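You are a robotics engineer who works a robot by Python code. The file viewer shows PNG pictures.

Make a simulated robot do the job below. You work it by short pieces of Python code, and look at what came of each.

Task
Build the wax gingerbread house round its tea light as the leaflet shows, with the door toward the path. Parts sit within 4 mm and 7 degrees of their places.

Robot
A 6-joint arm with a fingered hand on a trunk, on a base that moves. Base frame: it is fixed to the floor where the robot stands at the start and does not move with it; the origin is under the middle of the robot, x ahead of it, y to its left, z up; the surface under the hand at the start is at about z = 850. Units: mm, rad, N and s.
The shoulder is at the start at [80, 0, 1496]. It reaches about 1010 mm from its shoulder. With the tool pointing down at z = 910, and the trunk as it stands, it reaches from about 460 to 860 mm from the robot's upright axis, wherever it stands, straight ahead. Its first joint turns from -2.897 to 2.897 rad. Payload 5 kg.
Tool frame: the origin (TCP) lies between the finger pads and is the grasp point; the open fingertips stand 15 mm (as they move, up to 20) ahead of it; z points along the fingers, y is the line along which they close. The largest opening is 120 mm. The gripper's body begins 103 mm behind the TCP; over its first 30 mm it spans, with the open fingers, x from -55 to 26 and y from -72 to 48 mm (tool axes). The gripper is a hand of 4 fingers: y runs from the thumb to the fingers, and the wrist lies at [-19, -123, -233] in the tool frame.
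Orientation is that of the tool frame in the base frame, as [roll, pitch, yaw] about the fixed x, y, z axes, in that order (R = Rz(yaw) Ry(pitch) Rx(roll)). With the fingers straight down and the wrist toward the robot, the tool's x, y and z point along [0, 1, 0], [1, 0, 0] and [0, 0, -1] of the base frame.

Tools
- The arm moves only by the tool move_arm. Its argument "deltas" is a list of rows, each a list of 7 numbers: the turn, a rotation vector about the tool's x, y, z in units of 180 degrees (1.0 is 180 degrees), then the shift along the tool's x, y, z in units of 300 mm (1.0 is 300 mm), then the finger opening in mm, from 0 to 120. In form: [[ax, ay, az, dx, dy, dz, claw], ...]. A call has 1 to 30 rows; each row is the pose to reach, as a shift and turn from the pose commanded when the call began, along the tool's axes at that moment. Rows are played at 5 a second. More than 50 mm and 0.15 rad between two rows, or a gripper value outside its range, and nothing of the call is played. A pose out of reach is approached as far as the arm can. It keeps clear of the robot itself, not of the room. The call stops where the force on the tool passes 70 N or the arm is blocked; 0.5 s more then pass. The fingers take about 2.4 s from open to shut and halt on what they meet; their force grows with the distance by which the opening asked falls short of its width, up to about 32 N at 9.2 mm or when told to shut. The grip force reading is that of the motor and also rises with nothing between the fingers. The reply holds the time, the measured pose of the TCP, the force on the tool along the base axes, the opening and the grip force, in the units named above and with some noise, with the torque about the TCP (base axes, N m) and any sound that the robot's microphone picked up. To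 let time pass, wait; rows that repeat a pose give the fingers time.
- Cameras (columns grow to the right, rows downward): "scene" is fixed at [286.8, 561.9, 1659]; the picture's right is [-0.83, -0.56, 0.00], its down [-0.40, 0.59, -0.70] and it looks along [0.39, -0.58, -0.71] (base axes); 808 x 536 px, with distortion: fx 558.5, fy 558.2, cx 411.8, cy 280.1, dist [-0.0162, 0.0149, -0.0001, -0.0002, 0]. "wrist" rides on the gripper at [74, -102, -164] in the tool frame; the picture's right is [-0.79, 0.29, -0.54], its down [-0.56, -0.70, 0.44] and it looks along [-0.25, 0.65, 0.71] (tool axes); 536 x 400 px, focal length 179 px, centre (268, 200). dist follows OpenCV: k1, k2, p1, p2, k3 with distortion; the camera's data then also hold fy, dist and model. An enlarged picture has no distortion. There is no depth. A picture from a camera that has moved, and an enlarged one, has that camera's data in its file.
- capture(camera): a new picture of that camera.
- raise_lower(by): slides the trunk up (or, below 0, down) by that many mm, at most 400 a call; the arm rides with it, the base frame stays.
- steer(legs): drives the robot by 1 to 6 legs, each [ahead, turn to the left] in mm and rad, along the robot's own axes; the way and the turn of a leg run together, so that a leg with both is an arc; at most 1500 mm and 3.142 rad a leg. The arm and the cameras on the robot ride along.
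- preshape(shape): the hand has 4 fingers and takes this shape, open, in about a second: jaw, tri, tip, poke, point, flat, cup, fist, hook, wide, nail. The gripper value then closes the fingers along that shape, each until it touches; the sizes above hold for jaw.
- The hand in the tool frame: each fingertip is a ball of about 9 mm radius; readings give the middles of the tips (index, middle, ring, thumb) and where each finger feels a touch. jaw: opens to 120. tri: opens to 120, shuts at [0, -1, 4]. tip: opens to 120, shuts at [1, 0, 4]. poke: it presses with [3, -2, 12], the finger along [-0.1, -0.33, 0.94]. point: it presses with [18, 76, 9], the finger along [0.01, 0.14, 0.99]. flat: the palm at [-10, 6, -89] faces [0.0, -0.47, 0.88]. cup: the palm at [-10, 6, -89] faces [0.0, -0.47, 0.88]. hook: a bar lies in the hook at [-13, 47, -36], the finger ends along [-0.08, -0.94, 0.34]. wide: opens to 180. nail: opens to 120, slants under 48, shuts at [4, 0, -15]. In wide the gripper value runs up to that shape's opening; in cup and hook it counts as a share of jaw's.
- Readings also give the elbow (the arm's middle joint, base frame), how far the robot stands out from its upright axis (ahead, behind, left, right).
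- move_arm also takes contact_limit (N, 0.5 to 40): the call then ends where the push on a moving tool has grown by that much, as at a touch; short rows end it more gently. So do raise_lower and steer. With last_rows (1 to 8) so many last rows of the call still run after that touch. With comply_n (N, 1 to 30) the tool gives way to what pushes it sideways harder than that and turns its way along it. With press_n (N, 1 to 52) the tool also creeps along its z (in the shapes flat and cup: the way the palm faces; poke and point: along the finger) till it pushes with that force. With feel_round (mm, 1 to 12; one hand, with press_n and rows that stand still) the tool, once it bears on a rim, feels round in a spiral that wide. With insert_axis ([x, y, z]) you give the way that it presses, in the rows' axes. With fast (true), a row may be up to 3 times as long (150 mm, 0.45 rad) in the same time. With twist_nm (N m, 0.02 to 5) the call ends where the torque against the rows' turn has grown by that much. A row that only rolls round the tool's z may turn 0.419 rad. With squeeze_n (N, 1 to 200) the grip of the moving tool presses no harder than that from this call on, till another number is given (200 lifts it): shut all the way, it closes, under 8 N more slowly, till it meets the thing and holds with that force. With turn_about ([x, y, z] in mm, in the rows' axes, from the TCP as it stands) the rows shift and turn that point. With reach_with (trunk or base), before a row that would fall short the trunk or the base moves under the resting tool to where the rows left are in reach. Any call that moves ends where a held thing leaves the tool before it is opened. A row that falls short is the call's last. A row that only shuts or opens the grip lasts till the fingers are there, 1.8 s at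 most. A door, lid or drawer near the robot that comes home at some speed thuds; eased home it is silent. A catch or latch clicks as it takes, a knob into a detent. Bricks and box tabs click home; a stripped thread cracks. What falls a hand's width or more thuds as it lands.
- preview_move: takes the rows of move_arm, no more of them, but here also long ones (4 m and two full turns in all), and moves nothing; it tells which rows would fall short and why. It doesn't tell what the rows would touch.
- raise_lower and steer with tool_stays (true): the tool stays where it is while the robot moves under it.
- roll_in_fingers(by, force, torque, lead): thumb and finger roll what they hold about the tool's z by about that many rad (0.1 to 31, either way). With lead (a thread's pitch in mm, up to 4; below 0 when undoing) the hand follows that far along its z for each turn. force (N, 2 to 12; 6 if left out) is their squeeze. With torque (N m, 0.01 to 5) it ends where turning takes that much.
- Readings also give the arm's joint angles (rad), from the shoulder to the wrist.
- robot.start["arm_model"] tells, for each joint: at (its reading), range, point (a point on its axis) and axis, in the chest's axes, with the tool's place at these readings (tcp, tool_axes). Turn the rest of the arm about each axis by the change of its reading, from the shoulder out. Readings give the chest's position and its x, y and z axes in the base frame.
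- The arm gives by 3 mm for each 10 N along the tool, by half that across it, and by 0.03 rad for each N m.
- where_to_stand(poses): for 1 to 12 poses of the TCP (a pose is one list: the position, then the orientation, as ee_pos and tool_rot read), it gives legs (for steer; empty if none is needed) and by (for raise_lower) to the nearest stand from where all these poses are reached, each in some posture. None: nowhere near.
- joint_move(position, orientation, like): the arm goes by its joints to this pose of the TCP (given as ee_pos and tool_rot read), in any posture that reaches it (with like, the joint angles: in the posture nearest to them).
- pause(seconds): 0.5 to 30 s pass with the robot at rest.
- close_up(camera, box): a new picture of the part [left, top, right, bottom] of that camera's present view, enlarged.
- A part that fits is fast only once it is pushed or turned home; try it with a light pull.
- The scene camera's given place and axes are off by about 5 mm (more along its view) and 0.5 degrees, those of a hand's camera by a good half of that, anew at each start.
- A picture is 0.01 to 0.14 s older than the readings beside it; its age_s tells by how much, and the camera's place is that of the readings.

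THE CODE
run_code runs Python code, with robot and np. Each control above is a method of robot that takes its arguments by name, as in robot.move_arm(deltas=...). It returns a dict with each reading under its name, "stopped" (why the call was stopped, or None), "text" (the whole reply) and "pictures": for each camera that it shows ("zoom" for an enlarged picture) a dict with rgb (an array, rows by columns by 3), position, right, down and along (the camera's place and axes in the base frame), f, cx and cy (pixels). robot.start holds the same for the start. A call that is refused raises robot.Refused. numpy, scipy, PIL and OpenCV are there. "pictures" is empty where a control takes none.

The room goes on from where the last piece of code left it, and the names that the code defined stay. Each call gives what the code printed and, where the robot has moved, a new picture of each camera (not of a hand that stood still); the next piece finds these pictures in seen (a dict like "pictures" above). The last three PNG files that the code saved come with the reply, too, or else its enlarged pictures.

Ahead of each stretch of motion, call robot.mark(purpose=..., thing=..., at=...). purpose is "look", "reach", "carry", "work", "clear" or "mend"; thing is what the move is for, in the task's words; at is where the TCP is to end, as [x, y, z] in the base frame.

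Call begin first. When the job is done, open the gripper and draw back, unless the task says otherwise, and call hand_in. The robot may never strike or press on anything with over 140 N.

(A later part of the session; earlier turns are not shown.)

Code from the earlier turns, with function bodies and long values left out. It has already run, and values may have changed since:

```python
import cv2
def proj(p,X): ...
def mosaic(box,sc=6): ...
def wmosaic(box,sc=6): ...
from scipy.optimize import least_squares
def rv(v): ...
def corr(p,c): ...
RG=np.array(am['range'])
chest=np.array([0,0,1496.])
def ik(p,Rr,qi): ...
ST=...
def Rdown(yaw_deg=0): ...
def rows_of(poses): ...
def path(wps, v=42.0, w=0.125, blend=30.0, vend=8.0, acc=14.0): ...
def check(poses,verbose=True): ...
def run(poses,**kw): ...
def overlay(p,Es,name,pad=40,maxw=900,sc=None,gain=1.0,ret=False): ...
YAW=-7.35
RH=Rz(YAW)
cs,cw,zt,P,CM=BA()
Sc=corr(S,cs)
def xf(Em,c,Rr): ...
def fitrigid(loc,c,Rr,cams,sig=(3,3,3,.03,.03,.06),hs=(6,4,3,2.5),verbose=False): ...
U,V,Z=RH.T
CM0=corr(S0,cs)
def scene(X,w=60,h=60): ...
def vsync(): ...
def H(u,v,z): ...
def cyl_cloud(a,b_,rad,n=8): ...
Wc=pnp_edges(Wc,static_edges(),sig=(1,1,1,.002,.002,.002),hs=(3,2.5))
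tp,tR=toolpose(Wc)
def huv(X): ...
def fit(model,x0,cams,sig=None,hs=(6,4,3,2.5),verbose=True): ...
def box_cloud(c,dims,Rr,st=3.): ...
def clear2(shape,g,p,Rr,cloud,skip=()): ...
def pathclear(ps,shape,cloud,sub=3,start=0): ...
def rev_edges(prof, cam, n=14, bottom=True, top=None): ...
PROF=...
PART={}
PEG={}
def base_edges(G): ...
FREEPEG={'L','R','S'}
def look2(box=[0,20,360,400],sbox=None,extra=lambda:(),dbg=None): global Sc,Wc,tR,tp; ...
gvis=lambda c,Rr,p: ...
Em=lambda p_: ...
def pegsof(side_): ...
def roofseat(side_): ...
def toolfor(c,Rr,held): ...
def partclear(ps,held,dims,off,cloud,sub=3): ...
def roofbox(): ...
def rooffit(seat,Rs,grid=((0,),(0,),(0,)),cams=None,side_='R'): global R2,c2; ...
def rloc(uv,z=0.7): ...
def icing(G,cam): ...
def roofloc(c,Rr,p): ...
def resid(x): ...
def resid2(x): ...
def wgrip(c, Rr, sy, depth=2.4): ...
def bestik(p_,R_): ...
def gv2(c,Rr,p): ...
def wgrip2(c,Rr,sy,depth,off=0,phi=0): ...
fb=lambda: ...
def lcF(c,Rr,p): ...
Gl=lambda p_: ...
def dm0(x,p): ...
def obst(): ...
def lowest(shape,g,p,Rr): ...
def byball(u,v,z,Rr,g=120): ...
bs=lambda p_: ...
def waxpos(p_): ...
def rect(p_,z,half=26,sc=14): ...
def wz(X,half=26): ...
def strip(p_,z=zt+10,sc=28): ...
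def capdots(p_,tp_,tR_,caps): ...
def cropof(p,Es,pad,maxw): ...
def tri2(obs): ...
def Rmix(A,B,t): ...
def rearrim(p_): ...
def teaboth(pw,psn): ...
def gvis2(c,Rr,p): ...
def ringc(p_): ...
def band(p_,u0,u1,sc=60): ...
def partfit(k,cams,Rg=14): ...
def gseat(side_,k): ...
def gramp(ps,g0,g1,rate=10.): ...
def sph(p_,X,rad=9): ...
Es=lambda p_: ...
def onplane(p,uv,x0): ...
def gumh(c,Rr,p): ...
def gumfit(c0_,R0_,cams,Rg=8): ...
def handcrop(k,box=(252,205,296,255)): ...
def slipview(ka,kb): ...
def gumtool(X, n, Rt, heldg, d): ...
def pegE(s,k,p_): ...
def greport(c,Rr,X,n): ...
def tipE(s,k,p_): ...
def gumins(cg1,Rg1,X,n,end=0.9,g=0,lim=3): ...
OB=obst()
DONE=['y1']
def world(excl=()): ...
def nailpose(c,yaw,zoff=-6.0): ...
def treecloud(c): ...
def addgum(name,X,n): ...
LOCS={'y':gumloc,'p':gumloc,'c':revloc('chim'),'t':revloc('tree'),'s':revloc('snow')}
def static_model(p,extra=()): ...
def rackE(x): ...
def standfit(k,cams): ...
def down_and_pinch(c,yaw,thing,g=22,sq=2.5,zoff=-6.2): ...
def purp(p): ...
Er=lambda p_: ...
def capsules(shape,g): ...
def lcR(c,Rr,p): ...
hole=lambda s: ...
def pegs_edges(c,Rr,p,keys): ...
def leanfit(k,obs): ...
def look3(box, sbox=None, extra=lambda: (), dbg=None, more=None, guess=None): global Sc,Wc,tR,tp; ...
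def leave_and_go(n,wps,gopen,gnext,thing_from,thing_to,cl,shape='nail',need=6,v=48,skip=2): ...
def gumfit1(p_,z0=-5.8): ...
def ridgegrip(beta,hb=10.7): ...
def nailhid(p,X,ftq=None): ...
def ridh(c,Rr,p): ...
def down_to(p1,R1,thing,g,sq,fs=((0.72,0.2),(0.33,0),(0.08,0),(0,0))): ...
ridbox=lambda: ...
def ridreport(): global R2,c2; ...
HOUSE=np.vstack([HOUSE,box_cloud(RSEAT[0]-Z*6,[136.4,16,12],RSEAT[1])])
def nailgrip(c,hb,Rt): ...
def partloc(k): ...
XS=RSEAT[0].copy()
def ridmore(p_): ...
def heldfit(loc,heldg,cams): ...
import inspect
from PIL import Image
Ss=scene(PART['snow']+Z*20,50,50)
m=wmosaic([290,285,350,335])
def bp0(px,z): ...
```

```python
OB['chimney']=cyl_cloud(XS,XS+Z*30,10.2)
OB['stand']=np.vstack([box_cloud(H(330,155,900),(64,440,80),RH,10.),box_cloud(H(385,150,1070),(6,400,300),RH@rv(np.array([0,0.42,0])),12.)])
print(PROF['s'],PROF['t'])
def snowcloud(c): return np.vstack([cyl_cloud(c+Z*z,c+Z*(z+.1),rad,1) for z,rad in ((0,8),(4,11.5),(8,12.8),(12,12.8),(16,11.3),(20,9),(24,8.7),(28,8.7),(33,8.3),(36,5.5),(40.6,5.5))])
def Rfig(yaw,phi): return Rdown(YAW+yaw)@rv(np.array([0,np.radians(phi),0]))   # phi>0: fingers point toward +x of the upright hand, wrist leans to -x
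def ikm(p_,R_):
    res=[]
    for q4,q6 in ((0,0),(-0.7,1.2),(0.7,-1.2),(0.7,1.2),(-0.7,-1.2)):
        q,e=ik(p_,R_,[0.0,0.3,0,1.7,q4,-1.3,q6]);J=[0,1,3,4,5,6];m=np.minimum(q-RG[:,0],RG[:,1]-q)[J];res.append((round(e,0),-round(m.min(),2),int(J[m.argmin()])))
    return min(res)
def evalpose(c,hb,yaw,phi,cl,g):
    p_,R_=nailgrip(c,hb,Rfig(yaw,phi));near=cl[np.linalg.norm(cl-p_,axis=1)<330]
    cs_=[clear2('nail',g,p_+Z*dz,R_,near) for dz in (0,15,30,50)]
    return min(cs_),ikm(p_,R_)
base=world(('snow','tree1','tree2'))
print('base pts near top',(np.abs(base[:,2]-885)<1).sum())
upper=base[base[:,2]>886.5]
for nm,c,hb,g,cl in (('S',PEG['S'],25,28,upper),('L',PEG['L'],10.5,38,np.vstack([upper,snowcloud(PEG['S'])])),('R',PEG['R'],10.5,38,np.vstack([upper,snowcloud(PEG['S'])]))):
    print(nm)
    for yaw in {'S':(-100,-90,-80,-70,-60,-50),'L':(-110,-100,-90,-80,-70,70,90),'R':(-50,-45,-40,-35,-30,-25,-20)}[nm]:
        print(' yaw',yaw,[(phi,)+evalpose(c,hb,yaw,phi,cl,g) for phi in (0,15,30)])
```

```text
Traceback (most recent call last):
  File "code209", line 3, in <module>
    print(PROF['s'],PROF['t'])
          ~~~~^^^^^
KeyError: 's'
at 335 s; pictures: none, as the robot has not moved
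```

```python
print(PROF)
def snowcloud(c): return np.vstack([cyl_cloud(c+Z*z,c+Z*(z+.1),rad,1) for z,rad in ((0,8),(4,11.5),(8,12.8),(12,12.8),(16,11.3),(20,9),(24,8.7),(28,8.7),(33,8.3),(36,5.5),(40.6,5.5))])
def Rfig(yaw,phi): return Rdown(YAW+yaw)@rv(np.array([0,np.radians(phi),0]))   # phi>0: fingers point toward +x of the upright hand, wrist leans to -x
def ikm(p_,R_):
    res=[]
    for q4,q6 in ((0,0),(-0.7,1.2),(0.7,-1.2),(0.7,1.2),(-0.7,-1.2)):
        q,e=ik(p_,R_,[0.0,0.3,0,1.7,q4,-1.3,q6]);J=[0,1,3,4,5,6];m=np.minimum(q-RG[:,0],RG[:,1]-q)[J];res.append((int(round(e,0)),-round(float(m.min()),2),int(J[m.argmin()])))
    return min(res)
def evalpose(c,hb,yaw,phi,cl,g):
    p_,R_=nailgrip(c,hb,Rfig(yaw,phi));near=cl[np.linalg.norm(cl-p_,axis=1)<330]
    cs_=[clear2('nail',g,p_+Z*dz,R_,near) for dz in (0,15,30,50)]
    return min(cs_),ikm(p_,R_)
base=world(('snow','tree1','tree2'))
upper=base[base[:,2]>886.5]
for nm,c,hb,g,cl in (('S',PEG['S'],25,28,upper),('L',PEG['L'],10.5,38,np.vstack([upper,snowcloud(PEG['S'])])),('R',PEG['R'],10.5,38,np.vstack([upper,snowcloud(PEG['S'])]))):
    print(nm)
    for yaw in {'S':(-100,-90,-80,-70,-60,-50),'L':(-110,-100,-90,-80,-70,70,90),'R':(-50,-45,-40,-35,-30,-25,-20)}[nm]:
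        print(' yaw',yaw,[(phi,)+evalpose(c,hb,yaw,phi,cl,g) for phi in (0,15,30)])
```

```text
{'gum': {'prof': [[(0, 9.0), (3, 9.1), (7, 8.8), (10, 8.1), (13, 6.7), (15, 5.3), (16.3, 4.0)]], 'n': 16}, 'chim': {'prof': [[(0, 8.9), (17, 8.9)]], 'n': 10, 'top': (28.3, 10.2)}, 'tree': {'prof': [[(0, 15.6), (11, 14.8)], [(13, 14.2), (23, 11.3)], [(25, 10.6), (33, 7.9)], [(37, 5.9), (49.5, 1.0)]], 'n': 6, 'bottom': False}, 'snow': {'prof': [[(2, 9.5), (5, 11.7), (8, 12.7), (11, 12.8), (14, 12.2), (17, 10.8), (20, 8.5)]], 'n': 14, 'bottom': False, 'top': (40.6, 5.0)}}
S
 yaw -100 [(0, (2.7, 6), (0, -0.08, 5)), (15, (9.2, 0), (0, -0.23, 5)), (30, (9.1, 0), (0, -0.39, 5))]
 yaw -90 [(0, (7.4, 0), (0, -0.16, 5)), (15, (7.3, 0), (0, -0.34, 5)), (30, (7.2, 0), (0, -0.54, 5))]
 yaw -80 [(0, (7.1, 0), (0, -0.25, 5)), (15, (6.9, 0), (0, -0.46, 5)), (30, (6.6, 0), (0, -0.7, 5))]
 yaw -70 [(0, (1.9, 2), (0, -0.36, 5)), (15, (4.5, 3), (0, -0.59, 5)), (30, (6.4, 3), (0, -0.77, 3))]
 yaw -60 [(0, (-5.5, 2), (0, -0.47, 5)), (15, (-2.7, 3), (0, -0.73, 5)), (30, (-0.9, 3), (0, -0.73, 3))]
 yaw -50 [(0, (-10.5, 2), (0, -0.58, 5)), (15, (-8.5, 3), (0, -0.71, 3)), (30, (-7.4, 3), (0, -0.72, 3))]
L
 yaw -110 [(0, (10.9, 14), (0, -0.0, 5)), (15, (15.6, 0), (0, -0.09, 5)), (30, (15.6, 0), (0, -0.19, 5))]
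 yaw -100 [(0, (6.7, 14), (0, -0.05, 5)), (15, (15.4, 0), (0, -0.17, 5)), (30, (15.4, 0), (0, -0.28, 5))]
 yaw -90 [(0, (3.0, 14), (0, -0.11, 5)), (15, (15.3, 0), (0, -0.25, 5)), (30, (15.3, 0), (0, -0.4, 5))]
 yaw -80 [(0, (-1.1, 2), (0, -0.19, 5)), (15, (11.4, 2), (0, -0.35, 5)), (30, (14.1, 0), (0, -0.53, 5))]
 yaw -70 [(0, (-7.3, 2), (0, -0.27, 5)), (15, (1.7, 2), (0, -0.47, 5)), (30, (9.6, 0), (0, -0.68, 5))]
 yaw 70 [(0, (-11.1, 15), (0, -0.61, 5)), (15, (-26.5, 15), (0, -0.45, 5)), (30, (-35.6, 15), (0, -0.35, 5))]
 yaw 90 [(0, (-10.5, 17), (0, -0.43, 5)), (15, (-19.5, 17), (0, -0.3, 5)), (30, (-40.0, 15), (0, -0.25, 5))]
R
 yaw -50 [(0, (0.7, 4), (0, -0.69, 5)), (15, (1.3, 4), (0, -0.75, 3)), (30, (1.6, 4), (0, -0.77, 3))]
 yaw -45 [(0, (3.4, 4), (0, -0.74, 5)), (15, (3.8, 4), (0, -0.74, 3)), (30, (4.1, 4), (0, -0.77, 3))]
 yaw -40 [(0, (5.9, 4), (0, -0.78, 3)), (15, (6.2, 4), (0, -0.74, 3)), (30, (6.4, 4), (0, -0.77, 3))]
 yaw -35 [(0, (7.7, 14), (0, -0.77, 3)), (15, (8.6, 4), (0, -0.74, 3)), (30, (8.7, 4), (0, -0.78, 3))]
 yaw -30 [(0, (5.5, 14), (0, -0.75, 3)), (15, (9.3, 0), (0, -0.74, 3)), (30, (9.2, 0), (0, -0.79, 3))]
 yaw -25 [(0, (3.2, 14), (0, -0.75, 3)), (15, (7.1, 0), (0, -0.74, 3)), (30, (7.0, 0), (0, -0.81, 3))]
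 yaw -20 [(0, (1.0, 14), (0, -0.74, 3)), (15, (4.7, 0), (0, -0.75, 3)), (30, (4.5, 0), (0, -0.83, 3))]
at 335 s; pictures: none, as the robot has not moved
```

```python
up2=base[base[:,2]>866]
for nm,c,hb,g,ys,ph in (('tree1',PART['tree1'],10.5,38,(-110,-100,-95,-90,-85,-80,-75,-70,-65,60,75,90),(-10,-5,0,5,10)),('tree2',PART['tree2'],10.5,38,(-100,-90,-80,-70,-60,-45,-30,0),(0,10,15,20)),('snow',PART['snow'],25,28,(-85,-70,-55,-40,-20),(10,15,20))):
    print(nm)
    for yaw in ys:
        print(' yaw',yaw,[(phi,)+evalpose(c,hb,yaw,phi,up2,g) for phi in ph])
cl=np.vstack([upper,snowcloud(PEG['S'])])
for yaw in (-42,-39,-36,-33): print('R',yaw,[(phi,)+evalpose(PEG['R'],10.5,yaw,phi,cl,38) for phi in (-10,-5,0,5,10)])
```

```text
tree1
 yaw -110 [(-10, (-1.9, 7), (85, -0.17, 3)), (-5, (-0.9, 7), (75, -0.17, 3)), (0, (0.1, 7), (66, -0.17, 3)), (5, (1.2, 7), (57, -0.17, 3)), (10, (-0.9, 16), (50, -0.17, 3))]
 yaw -100 [(-10, (7.0, 7), (74, -0.17, 3)), (-5, (8.1, 7), (63, -0.17, 3)), (0, (9.1, 7), (53, -0.17, 3)), (5, (8.7, 16), (43, -0.17, 3)), (10, (0.8, 16), (35, -0.17, 3))]
 yaw -95 [(-10, (11.7, 7), (68, -0.17, 3)), (-5, (12.7, 7), (57, -0.17, 3)), (0, (13.8, 7), (46, -0.17, 3)), (5, (10.0, 16), (36, -0.17, 3)), (10, (0.8, 15), (28, -0.17, 3))]
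 yaw -90 [(-10, (16.4, 7), (62, -0.17, 3)), (-5, (17.4, 7), (51, -0.17, 3)), (0, (18.5, 7), (40, -0.17, 3)), (5, (9.7, 15), (29, -0.17, 3)), (10, (-0.9, 15), (20, -0.17, 3))]
 yaw -85 [(-10, (14.4, 3), (56, -0.17, 3)), (-5, (15.0, 3), (44, -0.17, 3)), (0, (15.6, 3), (33, -0.17, 3)), (5, (7.5, 16), (22, -0.17, 3)), (10, (-3.3, 15), (13, -0.17, 3))]
 yaw -80 [(-10, (10.2, 3), (49, -0.17, 3)), (-5, (10.8, 3), (37, -0.17, 3)), (0, (11.5, 3), (26, -0.17, 3)), (5, (4.5, 16), (15, -0.17, 3)), (10, (-6.1, 15), (5, -0.17, 3))]
 yaw -75 [(-10, (6.2, 3), (43, -0.17, 3)), (-5, (6.8, 3), (31, -0.17, 3)), (0, (7.4, 3), (19, -0.17, 3)), (5, (0.3, 17), (8, -0.17, 3)), (10, (-10.8, 17), (0, -0.33, 3))]
 yaw -70 [(-10, (2.3, 3), (36, -0.17, 3)), (-5, (2.8, 3), (24, -0.17, 3)), (0, (3.4, 3), (12, -0.17, 3)), (5, (-4.3, 17), (1, -0.17, 3)), (10, (-15.5, 17), (0, -0.51, 3))]
 yaw -65 [(-10, (-1.5, 3), (29, -0.17, 3)), (-5, (-1.0, 3), (17, -0.17, 3)), (0, (-0.4, 3), (5, -0.17, 3)), (5, (-8.5, 17), (0, -0.44, 3)), (10, (-19.7, 17), (0, -0.62, 3))]
 yaw 60 [(-10, (-4.4, 3), (0, -0.49, 3)), (-5, (-5.0, 3), (4, -0.17, 3)), (0, (-5.5, 3), (16, -0.17, 3)), (5, (-6.1, 3), (28, -0.17, 3)), (10, (-6.6, 3), (41, -0.17, 3))]
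 yaw 75 [(-10, (7.0, 3), (12, -0.17, 3)), (-5, (6.3, 3), (24, -0.17, 3)), (0, (5.7, 3), (36, -0.17, 3)), (5, (3.7, 12), (49, -0.17, 3)), (10, (0.2, 12), (62, -0.17, 3))]
 yaw 90 [(-10, (12.9, 12), (32, -0.17, 3)), (-5, (10.1, 12), (44, -0.17, 3)), (0, (7.0, 12), (56, -0.17, 3)), (5, (3.7, 12), (69, -0.17, 3)), (10, (0.2, 12), (82, -0.17, 3))]
tree2
 yaw -100 [(0, (78.5, 2), (76, -0.17, 3)), (10, (79.4, 2), (63, -0.17, 3)), (15, (79.7, 2), (58, -0.17, 3)), (20, (80.0, 2), (54, -0.17, 3))]
 yaw -90 [(0, (78.0, 2), (64, -0.17, 3)), (10, (77.6, 2), (49, -0.17, 3)), (15, (77.5, 2), (43, -0.17, 3)), (20, (77.2, 2), (38, -0.17, 3))]
 yaw -80 [(0, (80.1, 2), (52, -0.17, 3)), (10, (78.1, 2), (34, -0.17, 3)), (15, (77.1, 2), (27, -0.17, 3)), (20, (76.2, 2), (21, -0.17, 3))]
 yaw -70 [(0, (79.0, 2), (39, -0.17, 3)), (10, (79.9, 13), (19, -0.17, 3)), (15, (78.2, 13), (11, -0.17, 3)), (20, (76.7, 13), (4, -0.17, 3))]
 yaw -60 [(0, (72.5, 2), (25, -0.17, 3)), (10, (75.9, 2), (4, -0.17, 3)), (15, (74.2, 13), (0, -0.41, 3)), (20, (72.2, 13), (0, -0.56, 3))]
 yaw -45 [(0, (66.9, 2), (4, -0.17, 3)), (10, (68.1, 2), (0, -0.63, 3)), (15, (68.7, 2), (0, -0.74, 3)), (20, (68.9, 13), (0, -0.81, 3))]
 yaw -30 [(0, (67.5, 2), (0, -0.61, 3)), (10, (66.1, 2), (0, -0.83, 3)), (15, (65.4, 2), (0, -0.89, 3)), (20, (64.9, 2), (0, -0.94, 3))]
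 yaw 0 [(0, (69.1, 13), (0, -0.89, 3)), (10, (63.6, 13), (0, -0.95, 3)), (15, (61.2, 13), (0, -0.97, 3)), (20, (59.3, 13), (0, -0.97, 3))]
snow
 yaw -85 [(10, (55.5, 5), (0, -0.7, 5)), (15, (55.5, 5), (0, -0.77, 5)), (20, (55.5, 5), (0, -0.86, 5))]
 yaw -70 [(10, (59.0, 5), (0, -0.86, 5)), (15, (59.3, 5), (0, -0.95, 5)), (20, (59.6, 5), (0, -1.04, 5))]
 yaw -55 [(10, (59.8, 18), (0, -1.0, 5)), (15, (65.6, 7), (0, -1.03, 3)), (20, (66.2, 7), (0, -1.02, 3))]
 yaw -40 [(10, (64.3, 18), (0, -1.03, 3)), (15, (73.5, 18), (0, -1.03, 3)), (20, (75.2, 7), (0, -1.04, 3))]
 yaw -20 [(10, (82.9, 18), (0, -1.07, 5)), (15, (89.2, 7), (0, -1.07, 5)), (20, (90.2, 7), (0, -1.06, 5))]
R -42 [(-10, (-3.4, 14), (0, -0.63, 5)), (-5, (3.6, 14), (0, -0.7, 5)), (0, (4.9, 4), (0, -0.78, 5)), (5, (5.1, 4), (0, -0.76, 3)), (10, (5.2, 4), (0, -0.75, 3))]
R -39 [(-10, (-5.0, 14), (0, -0.66, 5)), (-5, (2.1, 14), (0, -0.73, 5)), (0, (6.4, 4), (0, -0.78, 3)), (5, (6.5, 4), (0, -0.75, 3)), (10, (6.6, 4), (0, -0.74, 3))]
R -36 [(-10, (-6.6, 14), (0, -0.7, 5)), (-5, (0.7, 14), (0, -0.77, 5)), (0, (7.9, 4), (0, -0.77, 3)), (5, (8.0, 4), (0, -0.75, 3)), (10, (8.1, 4), (0, -0.74, 3))]
R -33 [(-10, (-8.2, 14), (0, -0.73, 5)), (-5, (-0.8, 14), (0, -0.78, 3)), (0, (6.8, 14), (0, -0.76, 3)), (5, (9.4, 4), (0, -0.74, 3)), (10, (9.5, 4), (0, -0.74, 3))]
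at 335 s; pictures: none, as the robot has not moved
```

```python
vsync()
def prev(p_,R_):
    r=robot.preview_move(deltas=rows_of([(p_+Z*150,R_,30),(p_+Z*30,R_,30),(p_,R_,30)]));return r['text'] if isinstance(r,dict) else r
for yaw,phi in ((-85,0),(-80,0),(-76,0)):
    print(yaw,phi,prev(*nailgrip(PART['tree1'],10.5,Rfig(yaw,phi))))
print('t2',prev(*nailgrip(PART['tree2'],10.5,Rfig(-50,20))))
print('S',prev(*nailgrip(PEG['S'],25,Rfig(-85,20))))
print('L',prev(*nailgrip(PEG['L'],10.5,Rfig(-87,20))))
print(robot.start['chest position'] if 'chest position' in robot.start else list(robot.start), chest)
```

```text
-85 0 would fall short: row 2, 3 (row 2: the arm is stretched; short by 40.0 mm and 0.0 rad; the last pose is in reach with the trunk moved by -200.0 mm; with reach_with the robot looks for a place from which the rows are in reach)
fingertips at the last pose, as now bent (base frame): [[744.0, -49.0, 874.0], [729.0, -30.0, 924.0], [707.0, -26.0, 933.0], [743.0, -17.0, 876.0]]
-80 0 would fall short: row 2, 3 (row 2: the arm is stretched; short by 24.0 mm and 0.0 rad; the last pose is in reach with the trunk moved by -200.0 mm; with reach_with the robot looks for a place from which the rows are in reach)
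fingertips at the last pose, as now bent (base frame): [[745.0, -49.0, 874.0], [728.0, -31.0, 924.0], [706.0, -29.0, 933.0], [742.0, -17.0, 876.0]]
-76 0 would fall short: row 2, 3 (row 2: the arm is stretched; short by 11.0 mm and 0.0 rad; the last pose is in reach with the trunk moved by -50.0 mm; with reach_with the robot looks for a place from which the rows are in reach)
fingertips at the last pose, as now bent (base frame): [[746.0, -49.0, 874.0], [728.0, -33.0, 924.0], [706.0, -32.0, 933.0], [741.0, -17.0, 876.0]]
t2 every row is in reach
fingertips at the last pose, as now bent (base frame): [[713.0, 200.0, 874.0], [676.0, 198.0, 915.0], [655.0, 188.0, 916.0], [694.0, 226.0, 875.0]]
S every row is in reach
fingertips at the last pose, as now bent (base frame): [[495.0, -46.0, 910.0], [464.0, -27.0, 951.0], [440.0, -23.0, 952.0], [494.0, -14.0, 911.0]]
L every row is in reach
fingertips at the last pose, as now bent (base frame): [[512.0, 57.0, 895.0], [482.0, 78.0, 936.0], [458.0, 82.0, 937.0], [512.0, 89.0, 896.0]]
[-1.0, -0.5, 1496.0] [   0.     0.  1540.8]
at 335 s; pictures: scene, wrist
```

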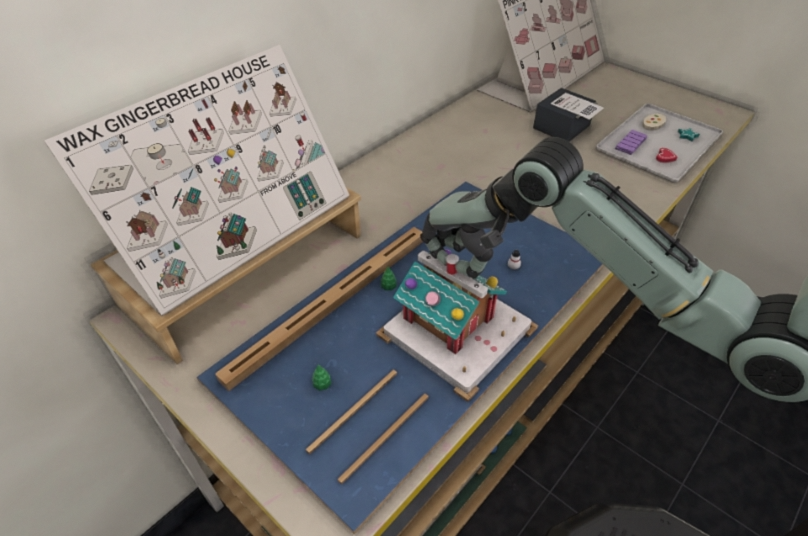

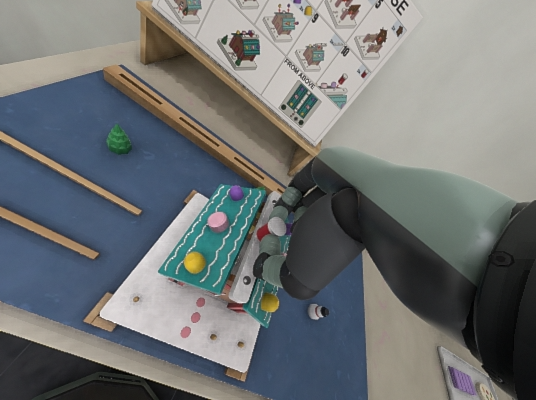

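```python
def leave_go(wps,gopen,gnext,thing_from,thing_to,cl,drop=0.,need=5,v=48,skip=2,nopen=3,dry=False,blend=22):
    vsync();sav=dict(ST);p0=tp-Z*drop;R0_=tR.copy();ST['g']=gopen;ST['p']=p0
    ps=path(wps,v=v,w=0.145,blend=blend,vend=12,acc=18);w,q=check(ps)
    ps=[(a,b_,gopen if i<nopen else gnext) for i,(a,b_,g) in enumerate(ps)];hc=pathclear(ps,'nail',cl);print(hc);ST.update(sav)
    if dry or not(w<0.5 and min(hc[skip:])>need): print('NOT RUN');return None
    robot.mark(purpose='clear',thing=thing_from,at=(p0+Z*25).tolist())
    r=run(([(p0,R0_,0)] if drop>0.3 else [])+[(p0,R0_,gopen)],**({} if drop>0.3 else dict(squeeze_n=200)))
    robot.mark(purpose='reach',thing=thing_to,at=ps[-1][0].tolist())
    r=run(ps,squeeze_n=200);print(r['fingertips']);return r
OB['chimney']=cyl_cloud(XS,XS+Z*28.3,10.2);OB['snow']=snowcloud(PART['snow'])
Rs=Rfig(-48,20);pS,_=nailgrip(PART['snow'],25.3,Rs)
cl=world(('rpeg',))
wps=[(tp+Z*28,tR,26),(H(-2,-95,1030),Rmix(tR,Rs,0.35),28),(pS+Z*75-V*-8,Rmix(tR,Rs,0.92),28),(pS+Z*27,Rs,28)]
r=leave_go(wps,26,28,'chimney','snowman',cl,drop=1.1,need=4)
```

```text
rows 10 ikerr 0.00 maxdq 0.10 margin 0.57 [ 0.47 -0.    0.    1.63 -0.06 -0.9   0.63]
[1.3, 6.5, 25.6, 55.7, 60.4, 61.4, 61.9, 38.6, 19.1, 10.1]
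t 336.9 pos [595.4, -15.8, 1003.2] err [-0.8 -0.6 -0.2] [0.1  0.03 0.08] F [-0.5, 0.7, -0.1] T [0.02, -0.05, 0.04] open 26.3 gf 0.1 
   | joints allow a turn about the tool's z of: [1.571, -1.92]
t 339.3 pos [567.1, -216.9, 901.0] err [-0.6 -0.5  1.1] [ 0.24 -0.31 -0.26] F [0.1, -0.4, 0.7] T [0.01, -0.02, 0.04] open 28.1 gf 0.0 
   | joints allow a turn about the tool's z of: [2.618, -3.142]
[[4.4, 24.0, -14.6], [-11.9, -3.6, -55.8], [-32.7, -8.4, -65.0], [2.8, -24.9, -16.9]]
at 339 s; pictures: scene, wrist
```

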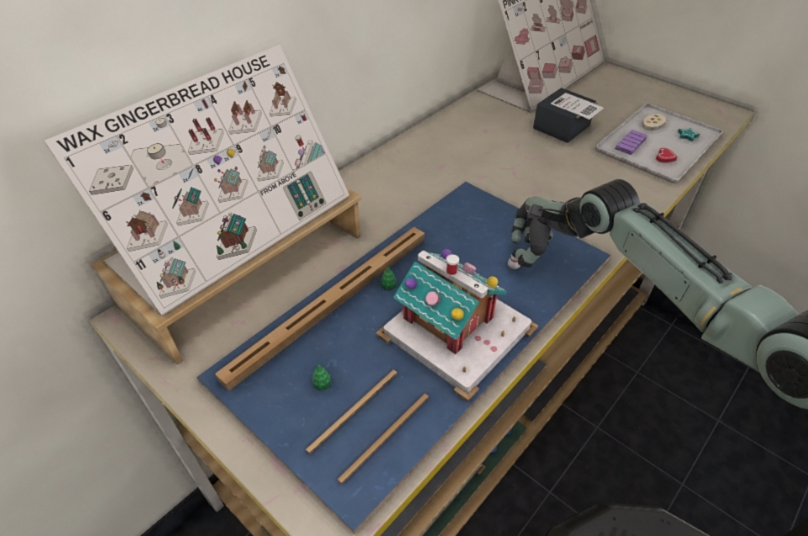

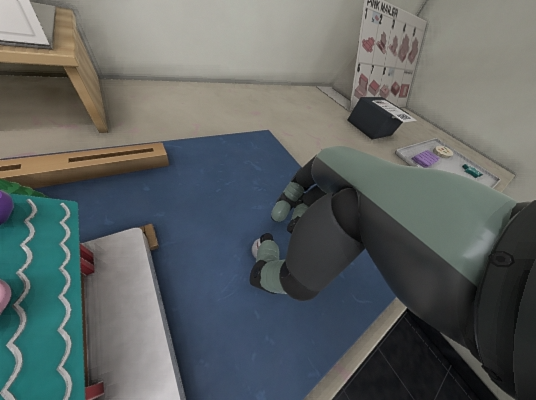

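```python
look3([0,130,330,400],sbox=[490,225,550,285],guess=ST['p'].copy(),dbg='a.png')
cs1=standfit('snow',[Wc,Sc])
Sh=corr(mosaic([415,235,500,305]),cs)
c_,R_=fitrigid(LOCS['c'],XS,np.eye(3),[Sh],sig=(1,1,1,.05,.05,1e-4),verbose=True);greport(c_,R_,XS,Z)
overlay(Sh,[xf(LOCS['c'](XS,np.eye(3),Sh),XS,np.eye(3))],'b.png',maxw=700,pad=150)
overlay(Sc,[xf(LOCS['s'](cs1,np.eye(3),Sc),cs1,np.eye(3))],'c.png',maxw=600,pad=150)
```

```text
W113 104 inl 0.77 tool [  -0.   -208.74  900.46] - ee [ 1.08 -0.65 -0.54] - cmd [ 0.46 -1.1   0.61]
fit [-0.12  0.05 -0.01  0.    0.    0.  ] sd [0.12 0.14 0.15 0.   0.   0.  ] inl 0.50
snow [-0.12  0.05 -0.01] in tool [-14.45  -2.6   34.19]
fit [ 0.29 -0.2   0.25 -0.02 -0.01 -0.  ] sd [0.34 0.61 0.7  0.01 0.01 0.  ] inl 1.00
foot offset (u,across,normal) [ 0.31 -0.17  0.25] axis [-0.6  0.9]
at 339 s; pictures: a.png, b.png, c.png
```

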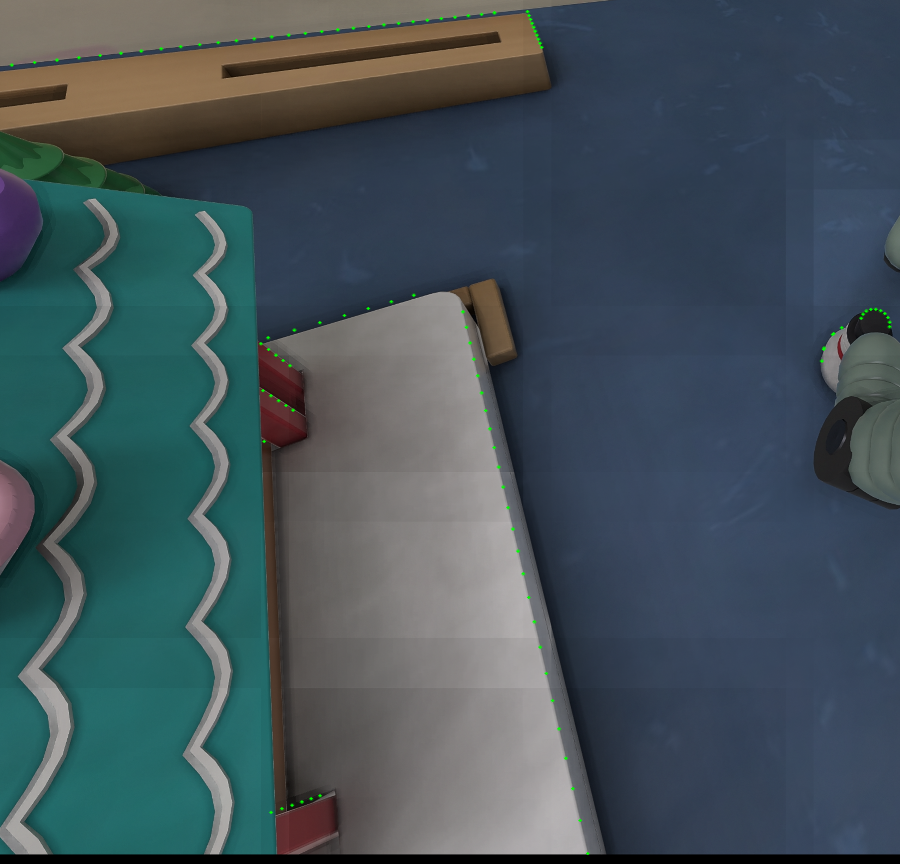

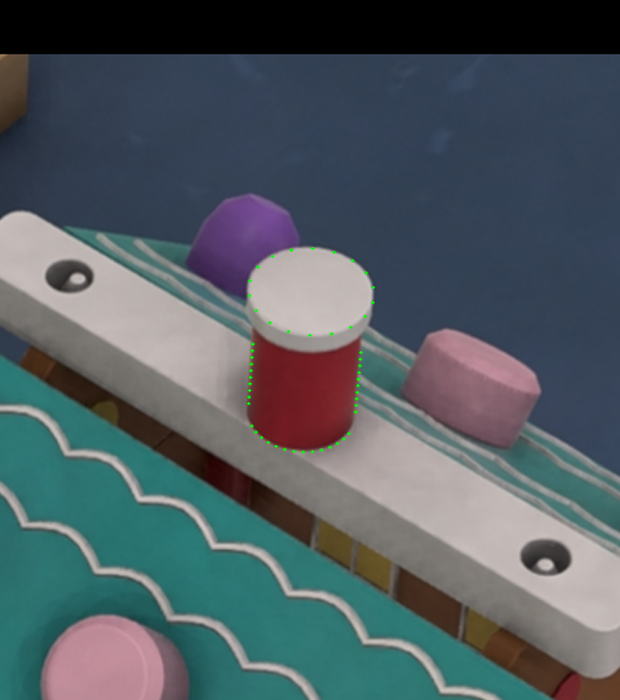

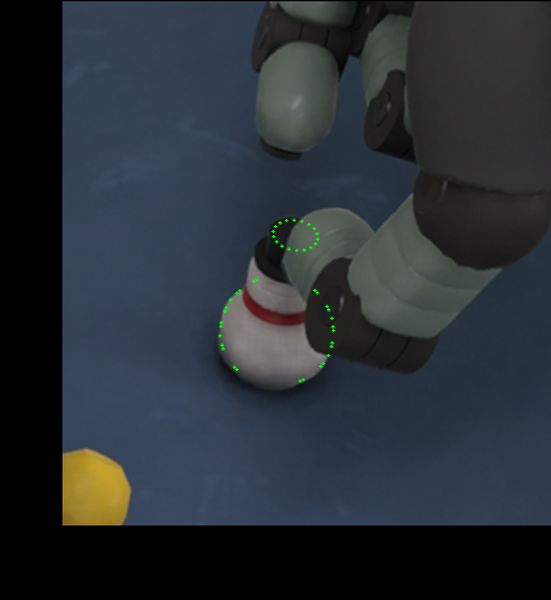

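```python
PART['snow']=cs1
p1,R1=nailgrip(cs1,25.5,Rs)
print(clear2('nail',28,p1,R1,world(('snow','rpeg'))))
r=down_to(p1,R1,'snowman',28,4);print(r['fingertips'])
```

```text
(70.1, 7)
t 341.9 pos [567.4, -216.6, 872.7] err [-0.2 -0.2 -0.4] [-0.02  0.27  0.12] F [-0.3, -0.5, 0.3] T [0.01, -0.01, 0.02] open 12.0 gf 4.4 
   | touch: [[3.3, 6.4, -11.4], -, -, [2.4, -10.8, -11.7]]
   | joints allow a turn about the tool's z of: [2.793, -2.618]
[[4.7, 14.0, -13.6], [-12.1, -4.2, -62.2], [-33.6, -7.5, -71.1], [2.8, -19.2, -16.2]]
at 342 s; pictures: scene, wrist
```

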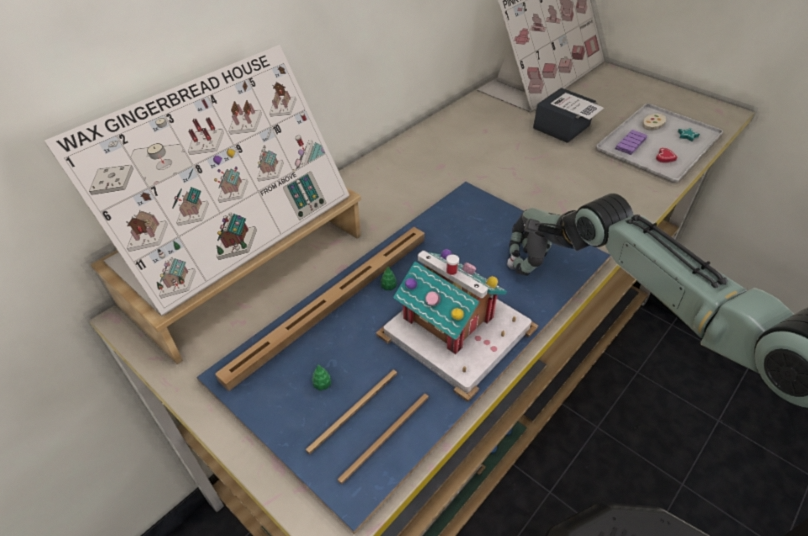

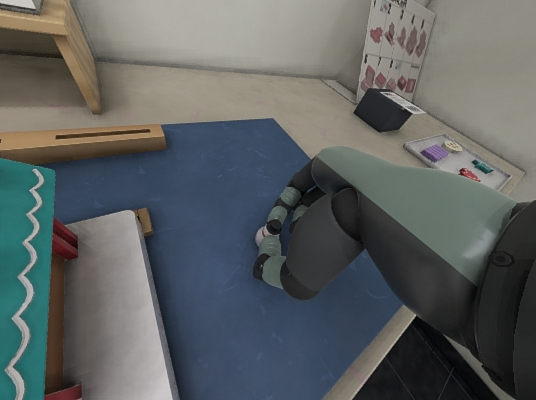

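```python
DONE.append('snow')
look3([0,110,330,400],sbox=[490,225,550,285],guess=ST['p'].copy())
snl=partloc('s')
c_,R_=fitrigid(snl,cs1,np.eye(3),[Wc,Sc],sig=(2,2,.3,.08,.08,1e-4),verbose=True);print(c_-cs1,R_[:,2])
heldg=(tR.T@(c_-tp),tR.T@R_);print(heldg[0])
overlay(Wc,[xf(LOCS['s'](c_,R_,Wc),c_,R_)],'a.png',maxw=700,pad=150)
overlay(Sc,[xf(LOCS['s'](c_,R_,Sc),c_,R_)],'b.png',maxw=700,pad=100)
```

```text
W114 93 inl 0.76 tool [  -0.74 -207.72  874.34] - ee [0.18 0.16 1.64] - cmd [-0.02 -0.05  1.29]
fit [ 1.14  0.47  0.01  0.04 -0.01 -0.  ] sd [0.21 0.38 0.27 0.01 0.01 0.  ] inl 0.49
[1.14 0.47 0.01] [-0.01 -0.04  1.  ]
[-4.26 -1.07 10.1 ]
at 342 s; pictures: a.png, b.png
```

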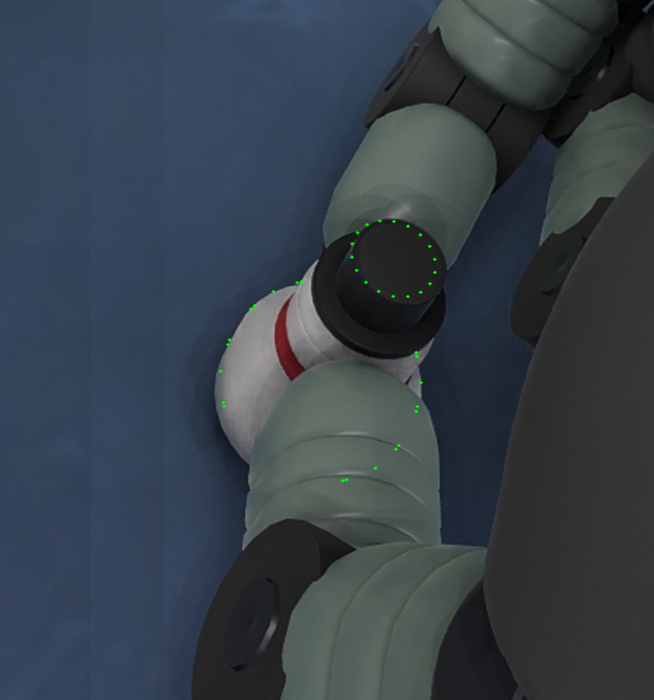

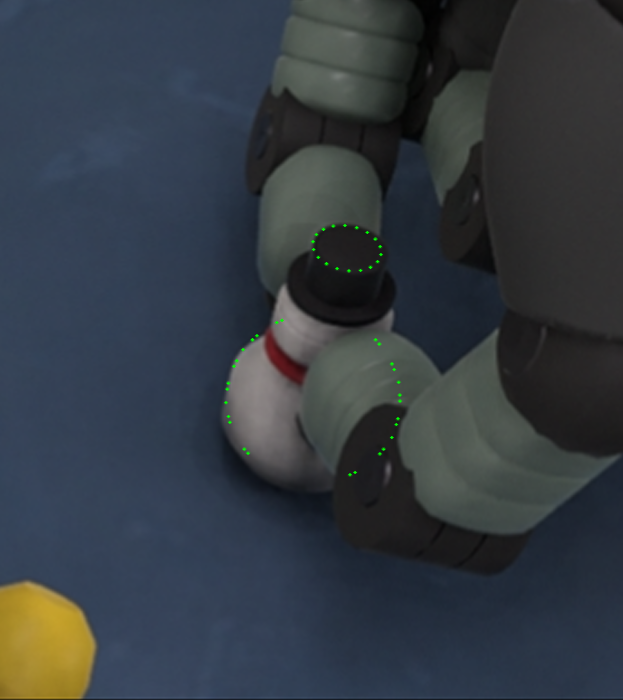

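```python
def ring(z,rad,cam,a0,a1,n):
    az=np.arctan2(cam[1],cam[0]);a=az+np.radians(np.linspace(a0,a1,n))
    return np.c_[rad*np.cos(a),rad*np.sin(a),np.full(n,z),-np.sin(a),np.cos(a),np.zeros(n)]
def snowE(x,cam):
    zt_,rt_,zb,rb,zs1,rs1,zs0,rs0=x
    return np.vstack([ring(zt_,rt_,cam,100,260,9),ring(zb,rb,cam,-80,80,11),ring(zb+1.3,rb,cam,95,125,3),ring(zb+1.3,rb,cam,-125,-95,3),ring(zs1,rs1,cam,-65,65,9),ring(zs0,rs0,cam,-65,65,9)])
c0=np.array([565.48,-216.41,863.39]);cams=[Ss,CM['W112']]
x0=np.array([40.6,5.2,32.5,7.8,22.5,8.3,20,8.8])
xs=fit(lambda x,p,i:xf(snowE(x0+x,p['position']-c0),c0,np.eye(3)),np.zeros(8),cams,(1,.5,2,1,2,1,2,1),(8,6,4,3,2.5),True);SNX=x0+xs;print(SNX)
for p,nm in zip(cams,('a.png','b.png')): overlay(p,[xf(snowE(SNX,p['position']-c0),c0,np.eye(3)),xf(LOCS['s'](c0,np.eye(3),p),c0,np.eye(3))],nm,maxw=600,pad=40)
```

```text
fit [ 0.37  0.09  0.32  0.07  1.34 -0.13  0.5  -0.06] sd [0.35 0.26 0.17 0.12 0.54 0.43 0.56 0.44] inl 0.90
[40.97  5.29 32.82  7.87 23.84  8.17 20.5   8.74]
at 342 s; pictures: a.png, b.png
```

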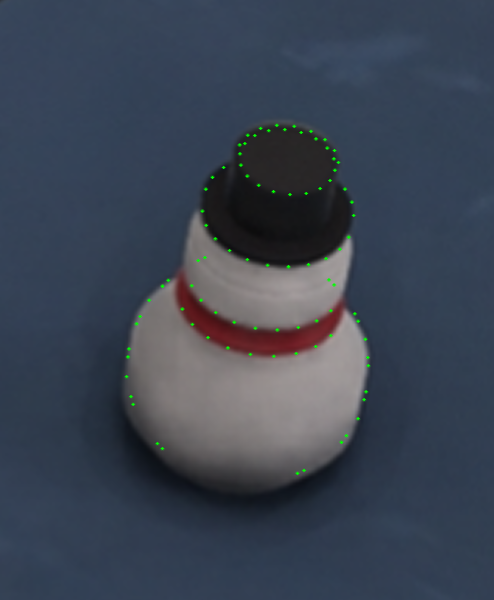

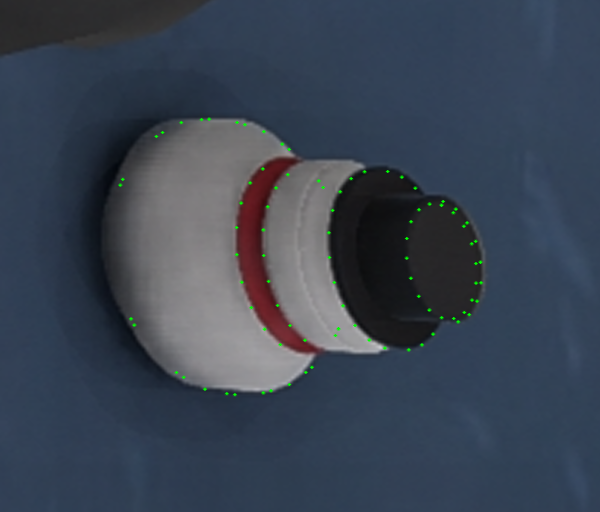

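```python
PROFB=dict(prof=[[(0.5,7.6),(2,9.5),(5,11.7),(8,12.7),(11,12.8),(14,12.2),(17,10.8),(19,9.3)]],n=22,bottom=False)
def snl0(c,Rr,p):
    cam=Rr.T@(p['position']-c);return np.vstack([snowE(SNX,cam),rev_edges(cam=cam,**PROFB)])
def snl(c,Rr,p):
    E=snl0(c,Rr,p);return E[~nailhid(p,E[:,:3]@Rr.T+c)]
c_,R_=fitrigid(snl,cs1,np.eye(3),[Wc,Sc],sig=(2,2,.5,.08,.08,1e-4),verbose=True);print(c_-cs1,R_[:,2])
heldg=(tR.T@(c_-tp),tR.T@R_);print(heldg[0])
overlay(Wc,[xf(snl(c_,R_,Wc),c_,R_)],'a.png',maxw=600,pad=100)
def carry_to(X,Rend,mids,cl,dims,thing,h=18,need=5,needp=4,dry=False,v=44,blend=22):
    vsync();p2,R2=gumtool(X,Z,Rend,heldg,h);R0_=tR.copy()
    wps=[(m_-Rmix(R0_,R2,t)@heldg[0],Rmix(R0_,R2,t),0) for m_,t in mids]+[(p2,R2,0)]
    ps=path(wps,v=v,w=0.14,blend=blend,vend=9,acc=15);w,q=check(ps)
    gg=ST['last']['opening']+2;sav=ST['g'];ST['g']=gg
    hc=pathclear([(a,b_,gg) for a,b_,_ in ps],'nail',cl);ST['g']=sav
    pc=partclear(ps,heldg,dims,np.array([0,0,dims[2]/2]),cl);print(hc,'\n',pc)
    if dry or not(w<0.5 and min(hc)>need and min(pc)>needp): print('NOT RUN');return None
    robot.mark(purpose='carry',thing=thing,at=gumtool(X,Z,Rend,heldg,0.4)[0].tolist())
    return run(ps)
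OB['pegs']=np.vstack([cyl_cloud(PEG[k],PEG[k]+Z*12,1.5,4) for k in 'RSL'])
cl=world(('rpeg',))
r=carry_to(PEG['S'],Rfig(-85,20),[(c_+Z*38,0.1),(H(-105,-150,912),0.7),(H(-110,-75,912),0.97)],cl,(24,24,41),'snowman',dry=True)
```

```text
fit [ 1.32  0.56 -0.3   0.04 -0.03 -0.  ] sd [0.19 0.33 0.32 0.01 0.01 0.  ] inl 0.66
[ 1.32  0.56 -0.3 ] [-0.03 -0.04  1.  ]
[-4.18 -1.04 10.46]
rows 10 ikerr 0.00 maxdq 0.23 margin 0.38 [-0.29 -0.08  0.    1.76 -0.72 -1.62  1.94]
[76.4, 79.8, 72.6, 55.3, 49.7, 39.5, 33.5, 27.2, 19.7, 16.3] 
 [100.7, 98.7, 84.4, 66.5, 48.2, 27.3, 14.1, 11.1, 7.6, 6.0]
NOT RUN
at 342 s; pictures: a.png
```

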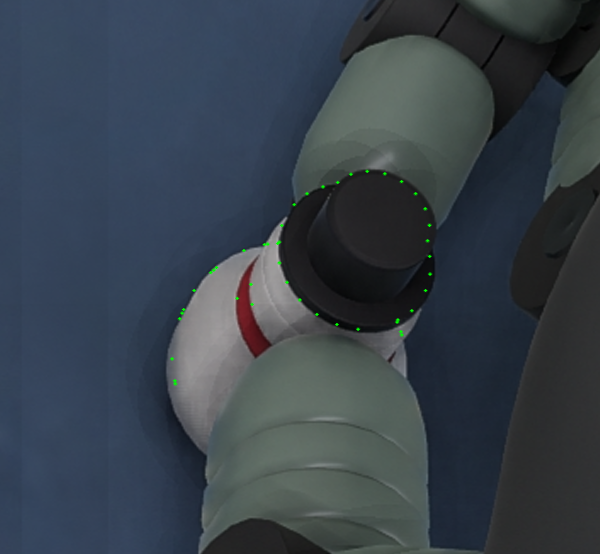

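```python
r=carry_to(PEG['S'],Rfig(-85,20),[(c_+Z*38,0.1),(H(-105,-150,912),0.7),(H(-110,-75,912),0.97)],cl,(24,24,41),'snowman');print(r['fingertips'])
```

```text
rows 10 ikerr 0.00 maxdq 0.23 margin 0.38 [-0.29 -0.08  0.    1.76 -0.72 -1.62  1.94]
[76.4, 79.8, 72.6, 55.3, 49.7, 39.5, 33.5, 27.2, 19.7, 16.3] 
 [100.7, 98.7, 84.4, 66.5, 48.2, 27.3, 14.1, 11.1, 7.6, 6.0]
t 344.3 pos [493.5, -31.4, 911.3] err [-2.7 -0.4 -3.2] [-0.14  0.17  0.22] F [0.1, 0.4, -0.1] T [0.02, -0.02, -0.01] open 10.6 gf 3.9 
   | touch: [[3.5, 6.8, -12.6], -, -, [3.0, -11.0, -14.6]]
   | joints allow a turn about the tool's z of: [0.873, -0.698]
[[4.6, 13.1, -14.3], [-11.4, -3.0, -64.7], [-32.7, -7.4, -74.0], [2.8, -19.2, -16.2]]
at 344 s; pictures: scene, wrist
```

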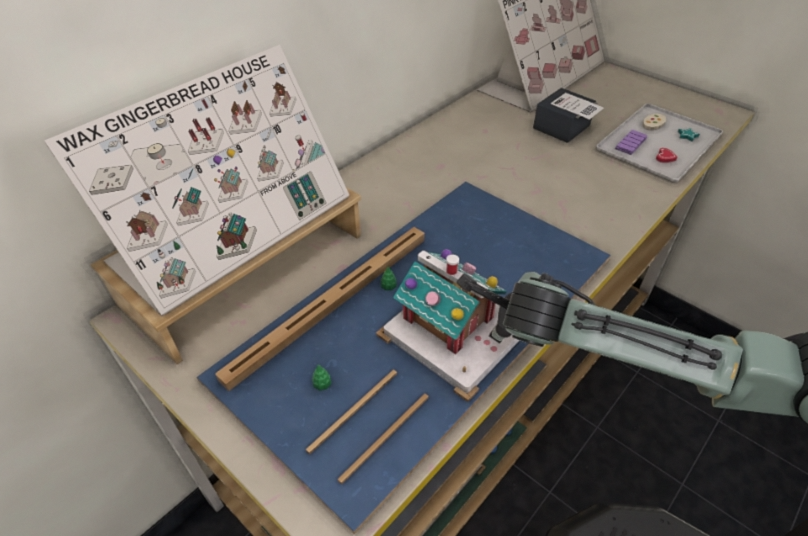

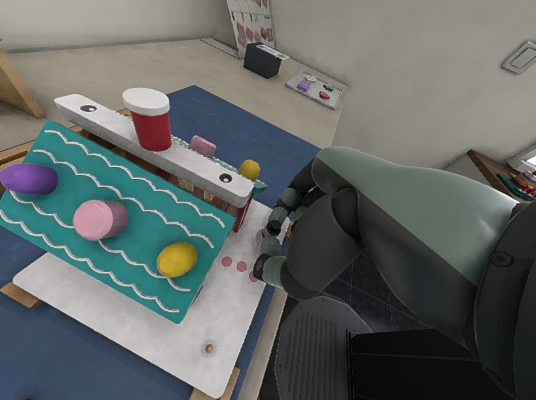

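```python
look3([0,80,330,400],sbox=[470,300,530,360],guess=ST['p'].copy(),more=ridmore,dbg='a.png')
def heldfit1(loc,heldg,cams,sig=(1,1,1,.06,.06,1e-4)):
    c=tp+tR@heldg[0];Rr=tR@heldg[1]
    for hs in ((8,6,4,3),(4,3,2.5)): c,Rr=fitrigid(loc,c,Rr,cams,sig=sig,hs=hs,verbose=hs[0]==4)
    print('in tool',(tR.T@(c-tp)).round(2),'axis in tool',(tR.T@Rr[:,2]).round(3),'was',heldg[0].round(2),heldg[1][:,2].round(3));return c,Rr
c1,Rr1=heldfit1(snl,heldg,[Wc]);greport(c1,Rr1,PEG['S'],Z)
overlay(Wc,[xf(snl(c1,Rr1,Wc),c1,Rr1),np.c_[np.array([PEG['S']+Z*z for z in (0,4,8,12)]),np.tile(Z,(4,1))]],'b.png',maxw=700,pad=100)
Image.fromarray(cv2.resize(Sc['rgb'],None,fx=2,fy=2,interpolation=cv2.INTER_CUBIC)).save('c.png')
```

```text
W115 332 inl 0.78 tool [-94.25 -33.67 912.88] - ee [ 3.6  -0.46  1.58] - cmd [ 0.94 -0.86 -1.64]
fit [ 0.12  0.38  0.61 -0.   -0.   -0.  ] sd [0.21 0.52 0.68 0.01 0.01 0.  ] inl 0.70
in tool [-3.67 -2.12  9.1 ] axis in tool [ 0.29  0.01 -0.96] was [-4.18 -1.04 10.46] [ 0.3   0.02 -0.95]
foot offset (u,across,normal) [ 1.03  0.3  17.78] axis [-0.7  1.1]
at 344 s; pictures: a.png, b.png, c.png
```

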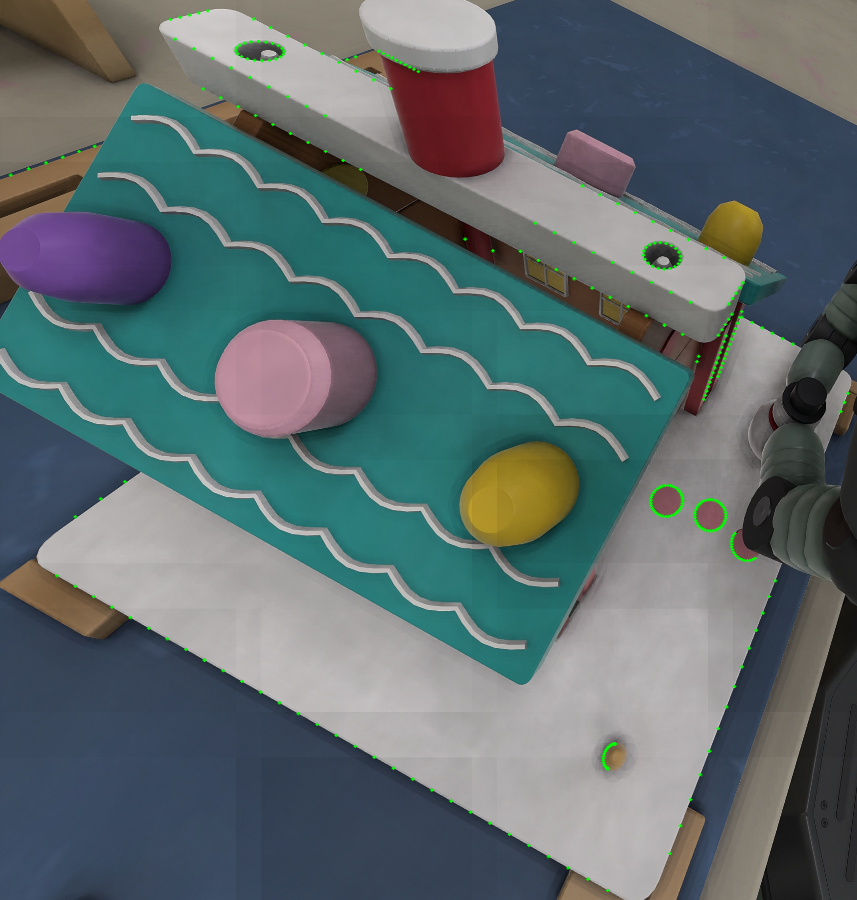

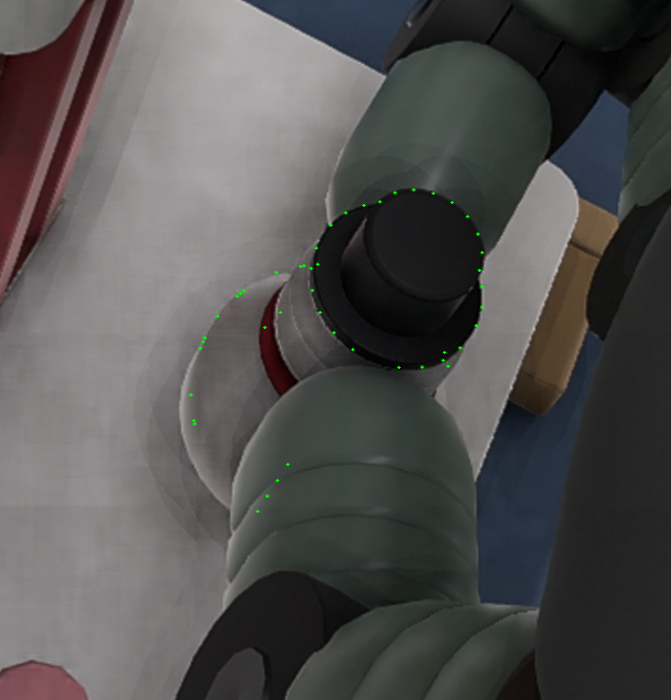

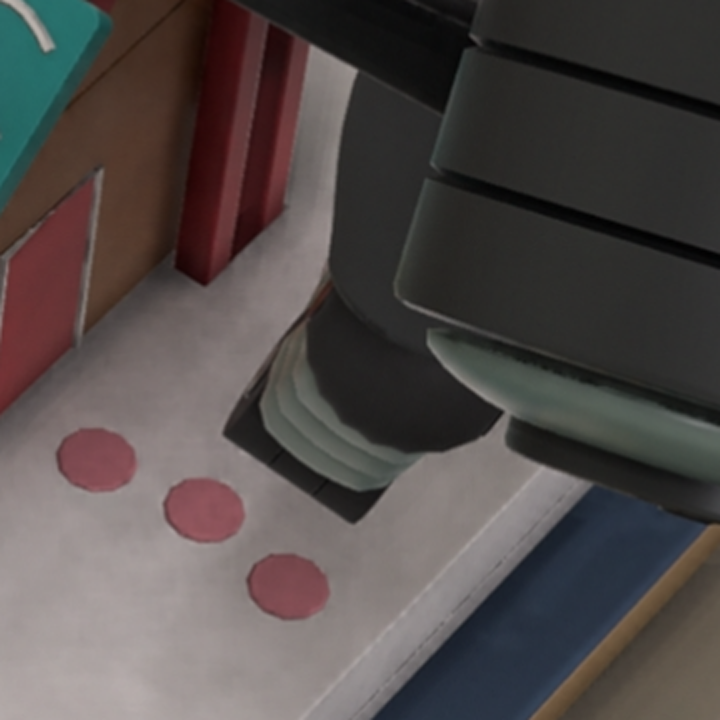

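```python
r,heldg=gumins(c1,Rr1,PEG['S'],Z,end=0.2)
print(r['stopped'],r['fingertips'])
FREEPEG.discard('S')
```

```text
t 345.7 pos [493.9, -31.3, 894.9] err [-2.2  0.9 -0.3] [ 0.25 -0.21  0.11] F [0.0, -0.5, 1.5] T [-0.02, 0.01, 0.03] open 10.6 gf 4.6 
   | touch: [[3.7, 6.2, -12.7], -, -, [3.0, -10.4, -12.2]]
   | joints allow a turn about the tool's z of: [1.047, -0.698]
None [[4.6, 13.1, -14.3], [-11.4, -3.0, -64.7], [-32.7, -7.4, -74.0], [2.8, -19.2, -16.2]]
at 346 s; pictures: scene, wrist
```

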